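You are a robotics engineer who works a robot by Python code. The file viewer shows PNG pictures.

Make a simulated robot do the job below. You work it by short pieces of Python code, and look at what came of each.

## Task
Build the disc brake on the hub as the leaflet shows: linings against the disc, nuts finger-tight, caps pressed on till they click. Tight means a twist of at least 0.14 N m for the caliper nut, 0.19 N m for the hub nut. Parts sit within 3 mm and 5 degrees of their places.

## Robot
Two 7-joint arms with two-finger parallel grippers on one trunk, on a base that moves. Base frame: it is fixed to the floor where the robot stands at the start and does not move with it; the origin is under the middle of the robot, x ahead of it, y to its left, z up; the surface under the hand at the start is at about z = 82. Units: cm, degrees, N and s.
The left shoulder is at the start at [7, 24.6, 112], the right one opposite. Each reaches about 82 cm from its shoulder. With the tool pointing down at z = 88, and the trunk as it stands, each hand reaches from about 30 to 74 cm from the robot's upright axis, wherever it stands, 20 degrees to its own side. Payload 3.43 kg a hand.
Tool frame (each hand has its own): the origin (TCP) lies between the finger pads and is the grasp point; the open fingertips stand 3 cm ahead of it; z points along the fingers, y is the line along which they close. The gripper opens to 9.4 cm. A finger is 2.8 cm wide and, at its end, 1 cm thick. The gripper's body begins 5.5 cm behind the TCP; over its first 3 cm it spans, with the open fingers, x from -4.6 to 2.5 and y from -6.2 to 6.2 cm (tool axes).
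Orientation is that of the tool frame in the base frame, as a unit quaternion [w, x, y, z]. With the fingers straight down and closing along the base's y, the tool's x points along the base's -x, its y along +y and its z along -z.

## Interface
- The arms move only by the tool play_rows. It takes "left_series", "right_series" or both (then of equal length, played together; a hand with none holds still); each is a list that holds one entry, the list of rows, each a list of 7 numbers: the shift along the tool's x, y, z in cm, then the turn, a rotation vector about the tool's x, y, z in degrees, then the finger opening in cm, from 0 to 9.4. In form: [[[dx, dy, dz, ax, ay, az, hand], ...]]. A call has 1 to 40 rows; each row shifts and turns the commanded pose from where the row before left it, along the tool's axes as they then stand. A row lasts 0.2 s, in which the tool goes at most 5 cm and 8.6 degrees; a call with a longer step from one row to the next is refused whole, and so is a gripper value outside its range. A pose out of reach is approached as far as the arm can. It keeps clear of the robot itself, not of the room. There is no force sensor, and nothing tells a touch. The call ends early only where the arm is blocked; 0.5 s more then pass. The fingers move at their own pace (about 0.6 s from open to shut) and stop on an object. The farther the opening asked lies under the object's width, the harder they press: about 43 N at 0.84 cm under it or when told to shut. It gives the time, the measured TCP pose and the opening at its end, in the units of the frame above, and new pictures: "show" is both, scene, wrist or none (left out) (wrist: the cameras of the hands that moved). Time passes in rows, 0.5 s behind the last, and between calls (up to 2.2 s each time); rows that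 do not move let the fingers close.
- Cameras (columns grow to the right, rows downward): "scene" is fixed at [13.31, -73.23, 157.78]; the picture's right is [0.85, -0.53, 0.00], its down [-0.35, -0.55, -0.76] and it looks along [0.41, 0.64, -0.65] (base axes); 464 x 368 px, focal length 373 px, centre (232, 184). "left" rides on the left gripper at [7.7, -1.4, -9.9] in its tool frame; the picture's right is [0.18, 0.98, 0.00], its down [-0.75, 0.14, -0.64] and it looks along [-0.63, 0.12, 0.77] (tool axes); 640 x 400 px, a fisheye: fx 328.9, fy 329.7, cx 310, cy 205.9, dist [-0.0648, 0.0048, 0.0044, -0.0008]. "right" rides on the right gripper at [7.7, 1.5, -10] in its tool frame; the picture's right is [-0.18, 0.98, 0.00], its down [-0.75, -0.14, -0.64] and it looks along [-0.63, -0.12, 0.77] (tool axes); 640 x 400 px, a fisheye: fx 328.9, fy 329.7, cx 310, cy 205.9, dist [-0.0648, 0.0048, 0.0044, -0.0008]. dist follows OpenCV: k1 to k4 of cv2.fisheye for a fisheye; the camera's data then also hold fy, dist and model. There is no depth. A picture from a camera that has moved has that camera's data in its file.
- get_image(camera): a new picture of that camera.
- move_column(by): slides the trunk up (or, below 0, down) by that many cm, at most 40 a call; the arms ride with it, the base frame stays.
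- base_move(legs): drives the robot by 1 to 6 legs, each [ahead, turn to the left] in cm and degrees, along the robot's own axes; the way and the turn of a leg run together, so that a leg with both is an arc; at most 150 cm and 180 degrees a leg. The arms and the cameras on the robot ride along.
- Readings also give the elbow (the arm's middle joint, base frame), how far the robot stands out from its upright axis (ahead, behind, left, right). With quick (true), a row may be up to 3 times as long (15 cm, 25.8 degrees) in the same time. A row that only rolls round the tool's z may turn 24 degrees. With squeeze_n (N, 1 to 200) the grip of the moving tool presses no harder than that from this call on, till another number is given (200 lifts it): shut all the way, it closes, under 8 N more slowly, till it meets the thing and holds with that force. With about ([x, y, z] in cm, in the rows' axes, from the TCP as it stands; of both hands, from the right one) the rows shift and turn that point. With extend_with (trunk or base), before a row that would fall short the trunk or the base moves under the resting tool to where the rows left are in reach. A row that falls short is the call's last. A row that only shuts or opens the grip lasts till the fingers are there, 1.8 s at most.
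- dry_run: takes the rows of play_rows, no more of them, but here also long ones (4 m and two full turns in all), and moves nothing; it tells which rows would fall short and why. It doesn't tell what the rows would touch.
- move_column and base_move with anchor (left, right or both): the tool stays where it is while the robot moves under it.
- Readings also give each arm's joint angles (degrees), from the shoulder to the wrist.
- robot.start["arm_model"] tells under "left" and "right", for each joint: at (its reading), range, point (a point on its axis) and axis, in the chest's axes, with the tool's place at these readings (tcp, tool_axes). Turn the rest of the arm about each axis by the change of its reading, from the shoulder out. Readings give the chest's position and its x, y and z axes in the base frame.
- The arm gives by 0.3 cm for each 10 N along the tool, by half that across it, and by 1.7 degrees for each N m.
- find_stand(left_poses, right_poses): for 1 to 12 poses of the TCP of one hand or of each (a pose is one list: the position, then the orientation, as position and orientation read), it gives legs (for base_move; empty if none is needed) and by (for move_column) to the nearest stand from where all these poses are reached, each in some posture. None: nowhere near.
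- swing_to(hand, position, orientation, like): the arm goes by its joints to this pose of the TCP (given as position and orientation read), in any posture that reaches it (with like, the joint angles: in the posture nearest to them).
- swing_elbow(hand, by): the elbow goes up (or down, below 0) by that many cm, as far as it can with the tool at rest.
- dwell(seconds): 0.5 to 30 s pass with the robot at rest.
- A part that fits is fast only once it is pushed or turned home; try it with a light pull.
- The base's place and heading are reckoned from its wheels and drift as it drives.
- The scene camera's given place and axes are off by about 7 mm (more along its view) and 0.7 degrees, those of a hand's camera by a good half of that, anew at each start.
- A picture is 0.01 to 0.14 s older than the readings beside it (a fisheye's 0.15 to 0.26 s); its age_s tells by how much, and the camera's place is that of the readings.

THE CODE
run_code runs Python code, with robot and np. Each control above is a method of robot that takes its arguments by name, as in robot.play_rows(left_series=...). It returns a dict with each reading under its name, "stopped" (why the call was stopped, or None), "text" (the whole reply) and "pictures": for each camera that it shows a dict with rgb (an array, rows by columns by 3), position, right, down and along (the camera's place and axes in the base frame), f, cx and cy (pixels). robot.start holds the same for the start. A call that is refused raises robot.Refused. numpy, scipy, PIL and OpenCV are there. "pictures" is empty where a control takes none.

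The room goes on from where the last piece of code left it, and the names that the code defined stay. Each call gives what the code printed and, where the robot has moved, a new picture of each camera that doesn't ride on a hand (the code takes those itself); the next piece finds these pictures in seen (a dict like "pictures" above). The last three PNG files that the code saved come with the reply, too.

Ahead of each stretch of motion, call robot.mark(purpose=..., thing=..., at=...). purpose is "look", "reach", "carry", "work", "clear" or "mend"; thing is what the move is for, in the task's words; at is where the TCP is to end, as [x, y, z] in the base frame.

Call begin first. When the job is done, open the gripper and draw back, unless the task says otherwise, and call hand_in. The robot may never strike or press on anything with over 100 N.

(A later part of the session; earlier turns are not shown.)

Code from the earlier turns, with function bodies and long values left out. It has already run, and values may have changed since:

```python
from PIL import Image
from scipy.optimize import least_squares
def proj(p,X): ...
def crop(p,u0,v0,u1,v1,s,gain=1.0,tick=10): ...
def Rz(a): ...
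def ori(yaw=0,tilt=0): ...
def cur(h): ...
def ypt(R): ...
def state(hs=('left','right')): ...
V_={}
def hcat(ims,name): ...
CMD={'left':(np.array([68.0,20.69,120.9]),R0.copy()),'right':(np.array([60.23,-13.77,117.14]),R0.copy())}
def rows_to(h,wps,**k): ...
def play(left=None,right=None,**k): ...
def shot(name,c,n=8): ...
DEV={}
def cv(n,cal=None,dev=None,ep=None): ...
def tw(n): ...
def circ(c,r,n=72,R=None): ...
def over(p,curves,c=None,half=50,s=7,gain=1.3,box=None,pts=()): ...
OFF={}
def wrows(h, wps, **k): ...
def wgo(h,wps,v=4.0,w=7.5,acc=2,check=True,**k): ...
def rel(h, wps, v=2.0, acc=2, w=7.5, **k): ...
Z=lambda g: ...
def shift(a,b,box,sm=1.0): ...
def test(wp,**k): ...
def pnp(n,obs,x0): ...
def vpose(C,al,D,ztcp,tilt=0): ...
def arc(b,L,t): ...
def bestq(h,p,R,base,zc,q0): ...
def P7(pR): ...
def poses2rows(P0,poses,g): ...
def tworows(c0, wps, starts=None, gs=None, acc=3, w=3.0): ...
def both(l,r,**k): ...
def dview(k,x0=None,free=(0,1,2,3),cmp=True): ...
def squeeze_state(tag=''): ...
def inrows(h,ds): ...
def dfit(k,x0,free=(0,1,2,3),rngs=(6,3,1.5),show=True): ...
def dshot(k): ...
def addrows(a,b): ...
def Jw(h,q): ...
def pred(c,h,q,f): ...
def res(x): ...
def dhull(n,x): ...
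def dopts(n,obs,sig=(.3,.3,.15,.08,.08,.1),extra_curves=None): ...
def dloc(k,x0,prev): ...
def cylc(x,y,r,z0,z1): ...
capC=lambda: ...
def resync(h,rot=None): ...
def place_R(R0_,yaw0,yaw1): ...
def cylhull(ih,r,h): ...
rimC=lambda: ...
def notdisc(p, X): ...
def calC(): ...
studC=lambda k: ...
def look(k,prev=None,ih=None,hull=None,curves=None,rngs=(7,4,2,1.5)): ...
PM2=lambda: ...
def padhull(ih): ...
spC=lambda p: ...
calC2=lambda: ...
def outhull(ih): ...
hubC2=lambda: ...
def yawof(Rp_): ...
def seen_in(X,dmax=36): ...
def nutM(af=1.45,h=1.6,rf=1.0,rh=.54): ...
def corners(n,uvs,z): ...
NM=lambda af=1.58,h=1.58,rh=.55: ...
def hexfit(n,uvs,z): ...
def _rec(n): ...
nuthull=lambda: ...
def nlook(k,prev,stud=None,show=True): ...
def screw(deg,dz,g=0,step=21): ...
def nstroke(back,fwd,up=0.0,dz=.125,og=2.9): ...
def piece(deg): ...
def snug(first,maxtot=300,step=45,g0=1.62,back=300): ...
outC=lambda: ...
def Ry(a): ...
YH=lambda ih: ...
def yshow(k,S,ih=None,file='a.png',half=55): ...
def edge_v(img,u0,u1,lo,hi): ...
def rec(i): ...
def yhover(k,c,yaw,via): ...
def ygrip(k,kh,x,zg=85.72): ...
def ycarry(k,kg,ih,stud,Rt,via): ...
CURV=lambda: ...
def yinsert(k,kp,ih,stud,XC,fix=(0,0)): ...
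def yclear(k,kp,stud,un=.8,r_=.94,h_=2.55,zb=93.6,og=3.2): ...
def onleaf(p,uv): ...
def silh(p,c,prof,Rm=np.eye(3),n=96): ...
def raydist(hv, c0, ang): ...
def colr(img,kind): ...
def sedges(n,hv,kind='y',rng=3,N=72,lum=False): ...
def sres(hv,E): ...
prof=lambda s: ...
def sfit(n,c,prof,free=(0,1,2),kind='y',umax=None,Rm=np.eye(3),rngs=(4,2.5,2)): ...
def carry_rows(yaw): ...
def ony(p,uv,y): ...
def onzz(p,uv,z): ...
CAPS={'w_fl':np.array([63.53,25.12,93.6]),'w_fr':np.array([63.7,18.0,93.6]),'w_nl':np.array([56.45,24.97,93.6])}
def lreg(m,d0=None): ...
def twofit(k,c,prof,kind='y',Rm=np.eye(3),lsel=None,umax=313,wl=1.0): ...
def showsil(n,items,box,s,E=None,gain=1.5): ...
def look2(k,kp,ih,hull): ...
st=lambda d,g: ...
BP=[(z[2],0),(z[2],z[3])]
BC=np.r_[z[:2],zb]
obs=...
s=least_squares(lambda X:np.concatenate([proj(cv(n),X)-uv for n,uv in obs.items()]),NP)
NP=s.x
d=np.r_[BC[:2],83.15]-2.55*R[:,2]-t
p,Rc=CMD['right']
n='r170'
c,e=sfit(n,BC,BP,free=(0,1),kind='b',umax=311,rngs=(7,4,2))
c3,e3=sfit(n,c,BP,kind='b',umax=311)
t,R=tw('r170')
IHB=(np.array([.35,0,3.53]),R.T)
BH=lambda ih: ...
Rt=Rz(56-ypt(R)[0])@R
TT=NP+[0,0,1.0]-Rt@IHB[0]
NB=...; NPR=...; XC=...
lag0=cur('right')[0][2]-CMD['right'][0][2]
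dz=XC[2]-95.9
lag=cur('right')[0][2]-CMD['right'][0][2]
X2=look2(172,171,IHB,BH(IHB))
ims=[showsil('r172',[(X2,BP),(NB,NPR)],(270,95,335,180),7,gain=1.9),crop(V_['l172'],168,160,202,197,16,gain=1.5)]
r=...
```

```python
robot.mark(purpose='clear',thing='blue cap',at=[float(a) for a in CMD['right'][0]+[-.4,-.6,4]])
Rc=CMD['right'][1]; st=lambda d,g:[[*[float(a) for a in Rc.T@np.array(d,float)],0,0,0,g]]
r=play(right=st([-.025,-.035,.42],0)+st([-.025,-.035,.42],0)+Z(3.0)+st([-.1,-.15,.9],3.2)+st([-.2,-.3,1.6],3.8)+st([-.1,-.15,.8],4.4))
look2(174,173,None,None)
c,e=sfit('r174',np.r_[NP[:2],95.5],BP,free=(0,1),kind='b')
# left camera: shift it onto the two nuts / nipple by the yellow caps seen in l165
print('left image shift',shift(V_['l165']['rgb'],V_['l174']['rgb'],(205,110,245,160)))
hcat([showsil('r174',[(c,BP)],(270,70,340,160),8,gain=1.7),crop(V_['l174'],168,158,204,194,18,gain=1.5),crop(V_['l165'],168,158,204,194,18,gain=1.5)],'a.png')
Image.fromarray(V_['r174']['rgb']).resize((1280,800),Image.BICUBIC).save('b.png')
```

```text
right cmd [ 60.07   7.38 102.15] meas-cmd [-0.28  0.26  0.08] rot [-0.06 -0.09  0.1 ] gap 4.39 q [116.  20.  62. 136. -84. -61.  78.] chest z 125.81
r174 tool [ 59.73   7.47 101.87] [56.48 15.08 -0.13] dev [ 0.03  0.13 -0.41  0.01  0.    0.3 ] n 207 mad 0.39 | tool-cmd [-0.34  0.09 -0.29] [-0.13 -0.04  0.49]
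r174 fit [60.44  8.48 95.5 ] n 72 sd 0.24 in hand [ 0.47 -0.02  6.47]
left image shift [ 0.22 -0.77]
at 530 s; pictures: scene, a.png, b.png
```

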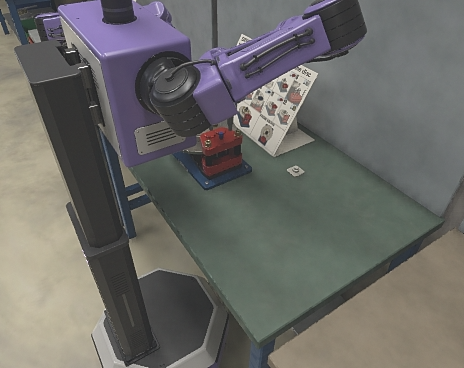

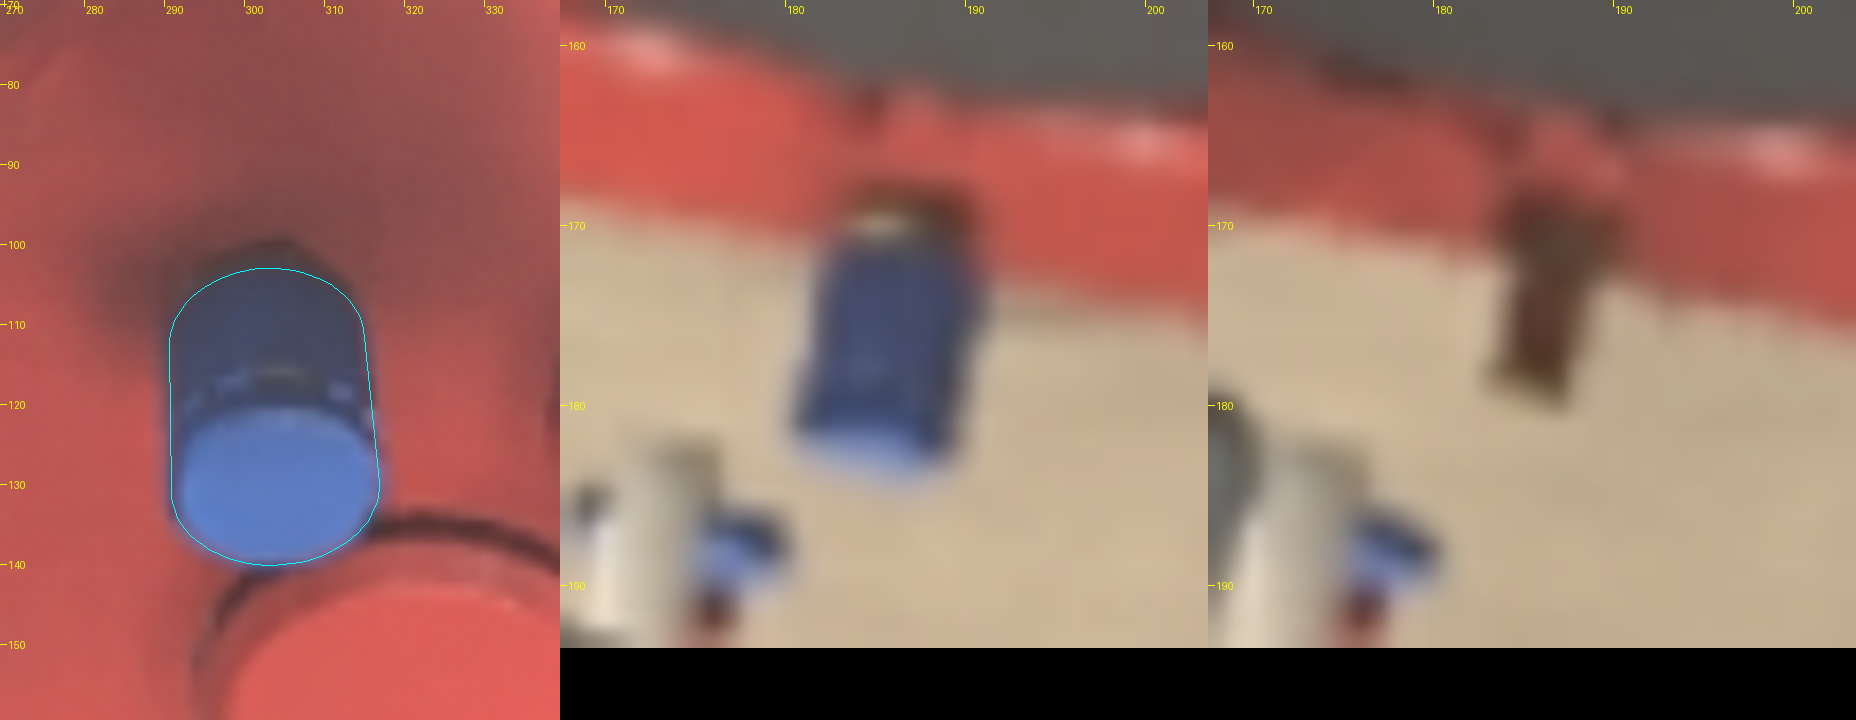

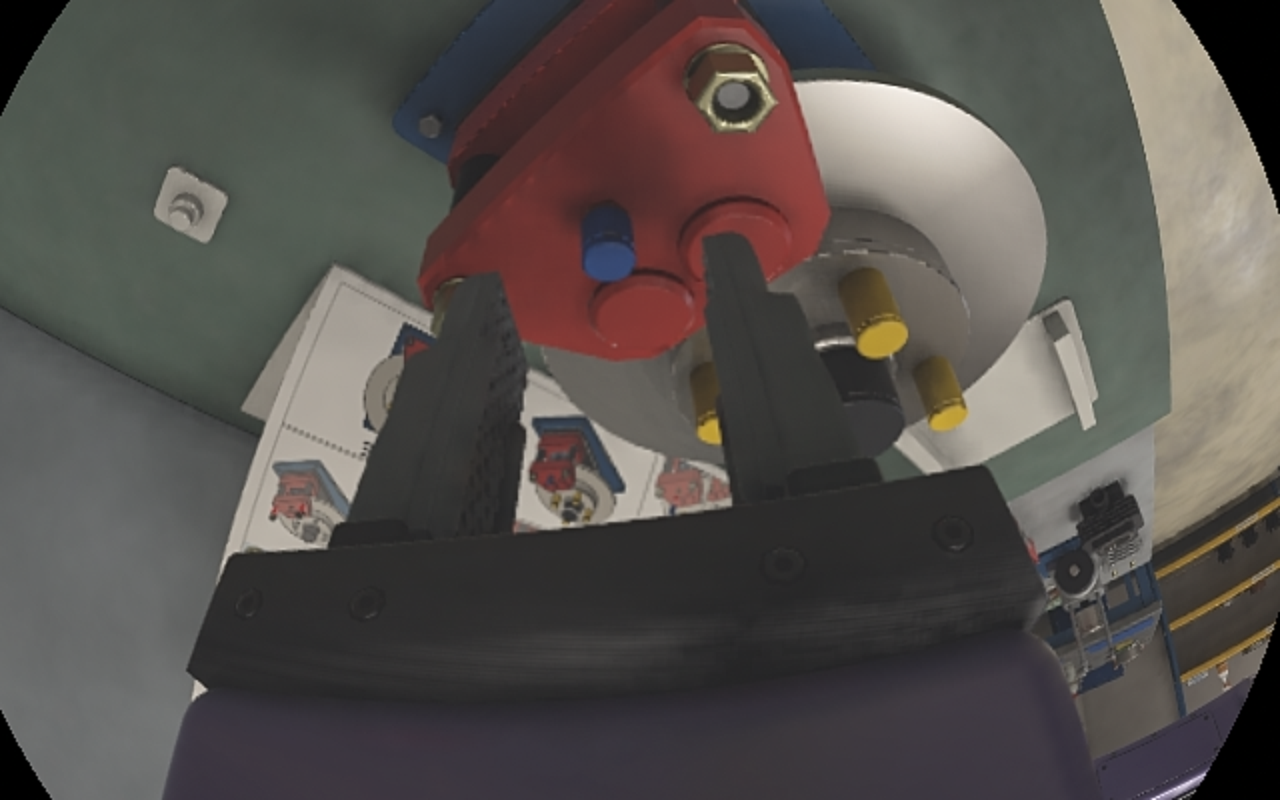

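```python
robot.mark(purpose='clear',thing='disc brake',at=[71,-15,103.5])
rows=wrows('right',[((61,4,104),ori(50,15),6.0,3.0),((71,-15,103.5),ori(20,15),9.4)])
txt=robot.dry_run(right_series=[rows])['text']; print(txt[:200])
if 'every row is in reach' in txt:
    lg=np.interp(np.arange(len(rows)),[0,len(rows)-3,len(rows)-1],[3.0,3.0,9.4])
    lg=np.linspace(3.6,9.4,len(rows))
    r=play(right=rows,left=[[0,0,0,0,0,0,float(g)] for g in lg])
state()
shot('s175','scene'); shot('l175','left'); shot('r175','right')
crop(V_['s175'],140,20,460,360,3,gain=1.15,tick=0).save('a.png')
Image.fromarray(V_['l174']['rgb']).rotate(180).resize((1600,1000),Image.BICUBIC).save('b.png')
Image.fromarray(V_['r175']['rgb']).rotate(180).resize((1280,800),Image.BICUBIC).save('c.png')
```

```text
every row is in reach
left cmd [ 66.32  43.12 103.25] meas-cmd [-0.14 -0.12 -0.02] rot [ 0.16 -0.04  0.16] gap 9.42 q [123. 117.  51. 123. -44. -89. -44.] chest z 125.94
right cmd [ 71.38 -14.85 103.35] meas-cmd [-0.33  0.03  0.06] rot [ 0.09 -0.25 -0.07] gap 9.29 q [130.  66.  40. 137. -81. -70.  68.] chest z 125.94
left [ 66.18  43.   103.23] yaw,tilt,roll [-75.77  40.06   0.35] gap 9.42 q [123.2, 117.4, 51.1, 123.0, -43.6, -88.8, -43.9] elb [29.63, 58.43, 118.3]
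right [ 71.05 -14.82 103.41] yaw,tilt,roll [19.88 15.4  -0.01] gap 9.29 q [129.6, 66.2, 40.4, 136.8, -81.4, -70.5, 68.4] elb [49.41, -43.56, 132.71]
base [31.14, 6.81, -0.2] chest [30.79, 6.96, 125.94] t 532.7 stopped None
at 533 s; pictures: scene, a.png, b.png, c.png
```

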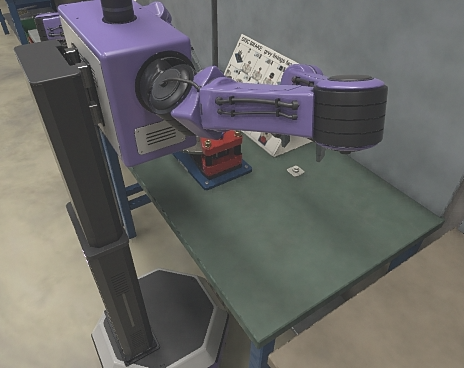

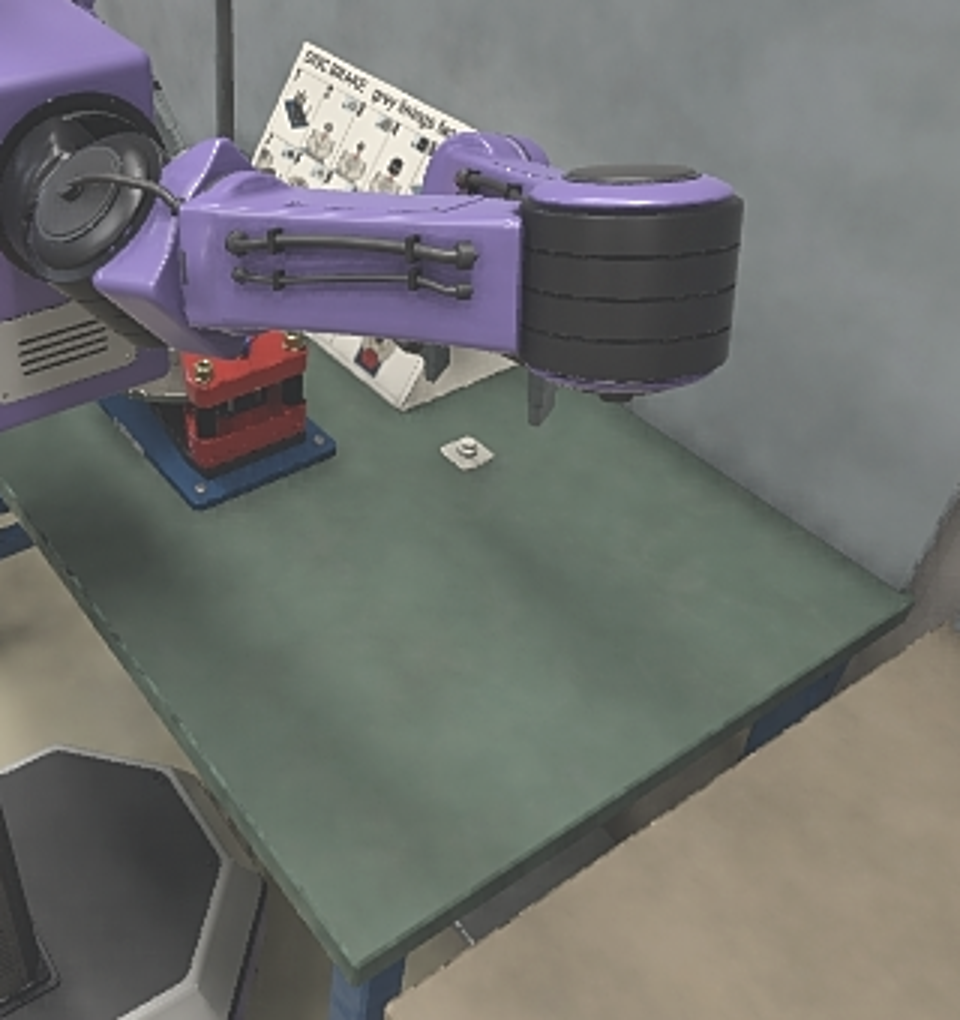

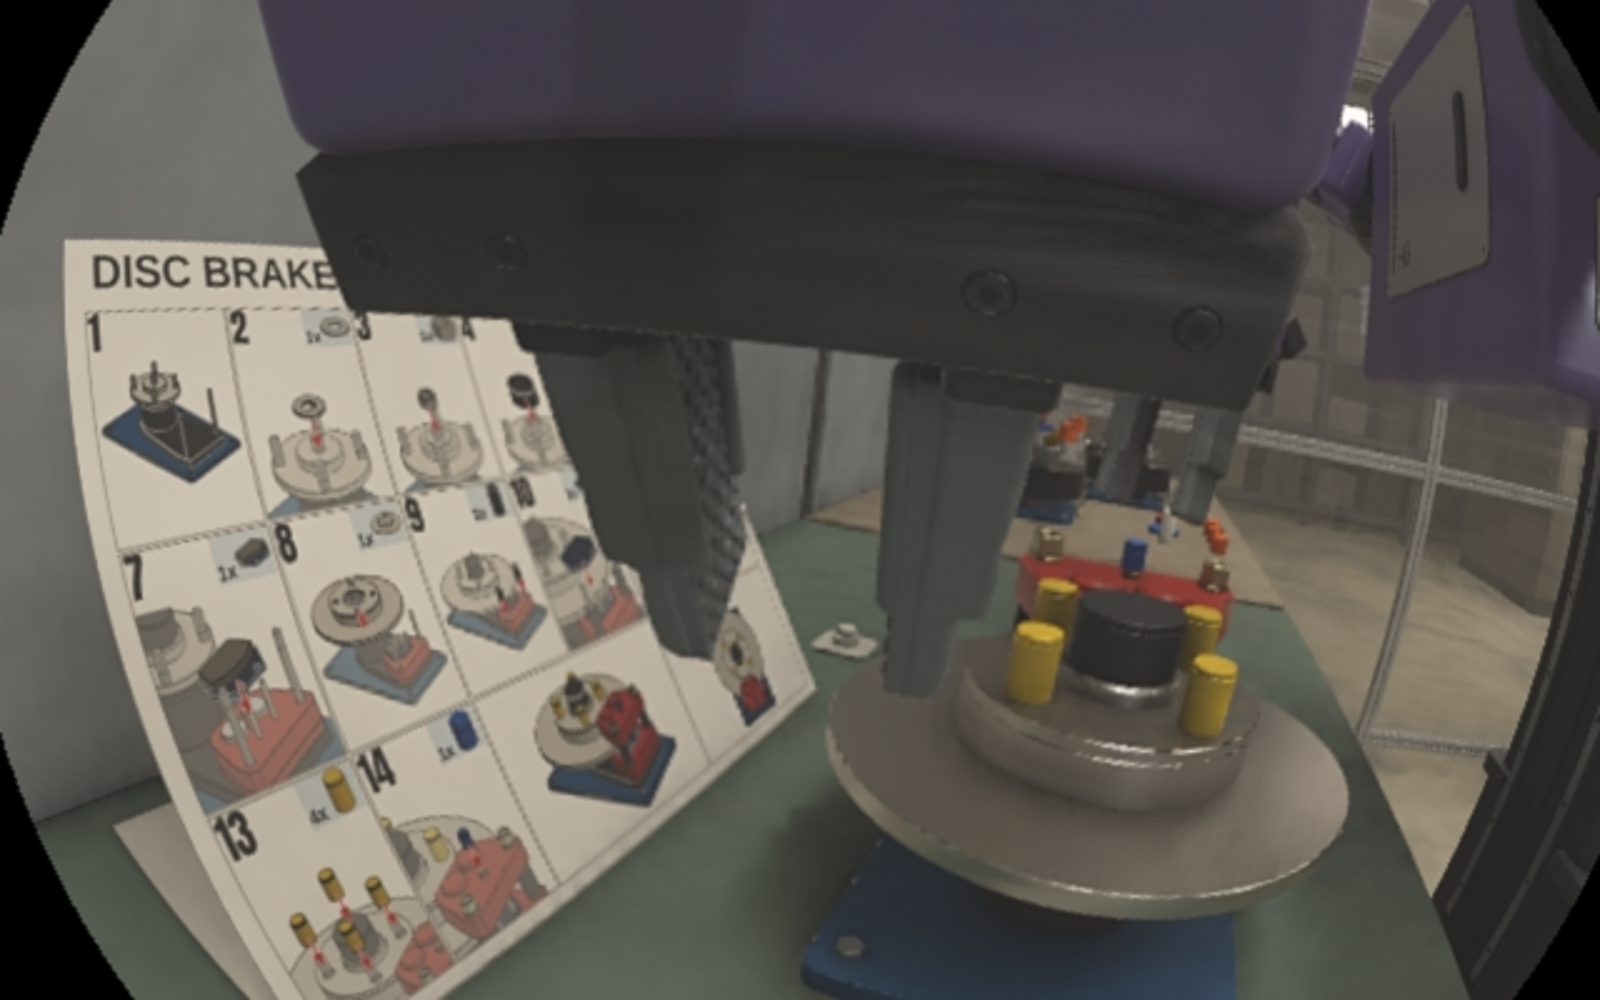

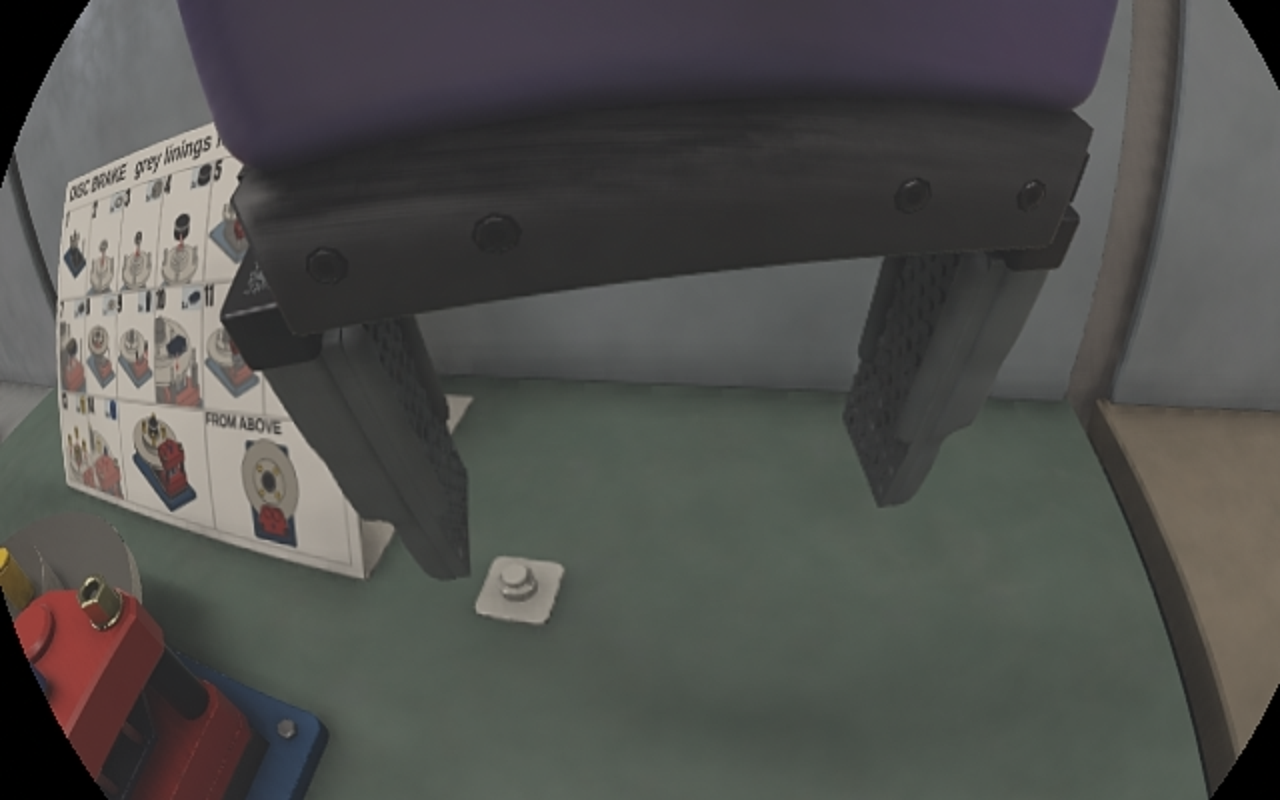

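Request:
hand_in()

```text
Handed in.
```

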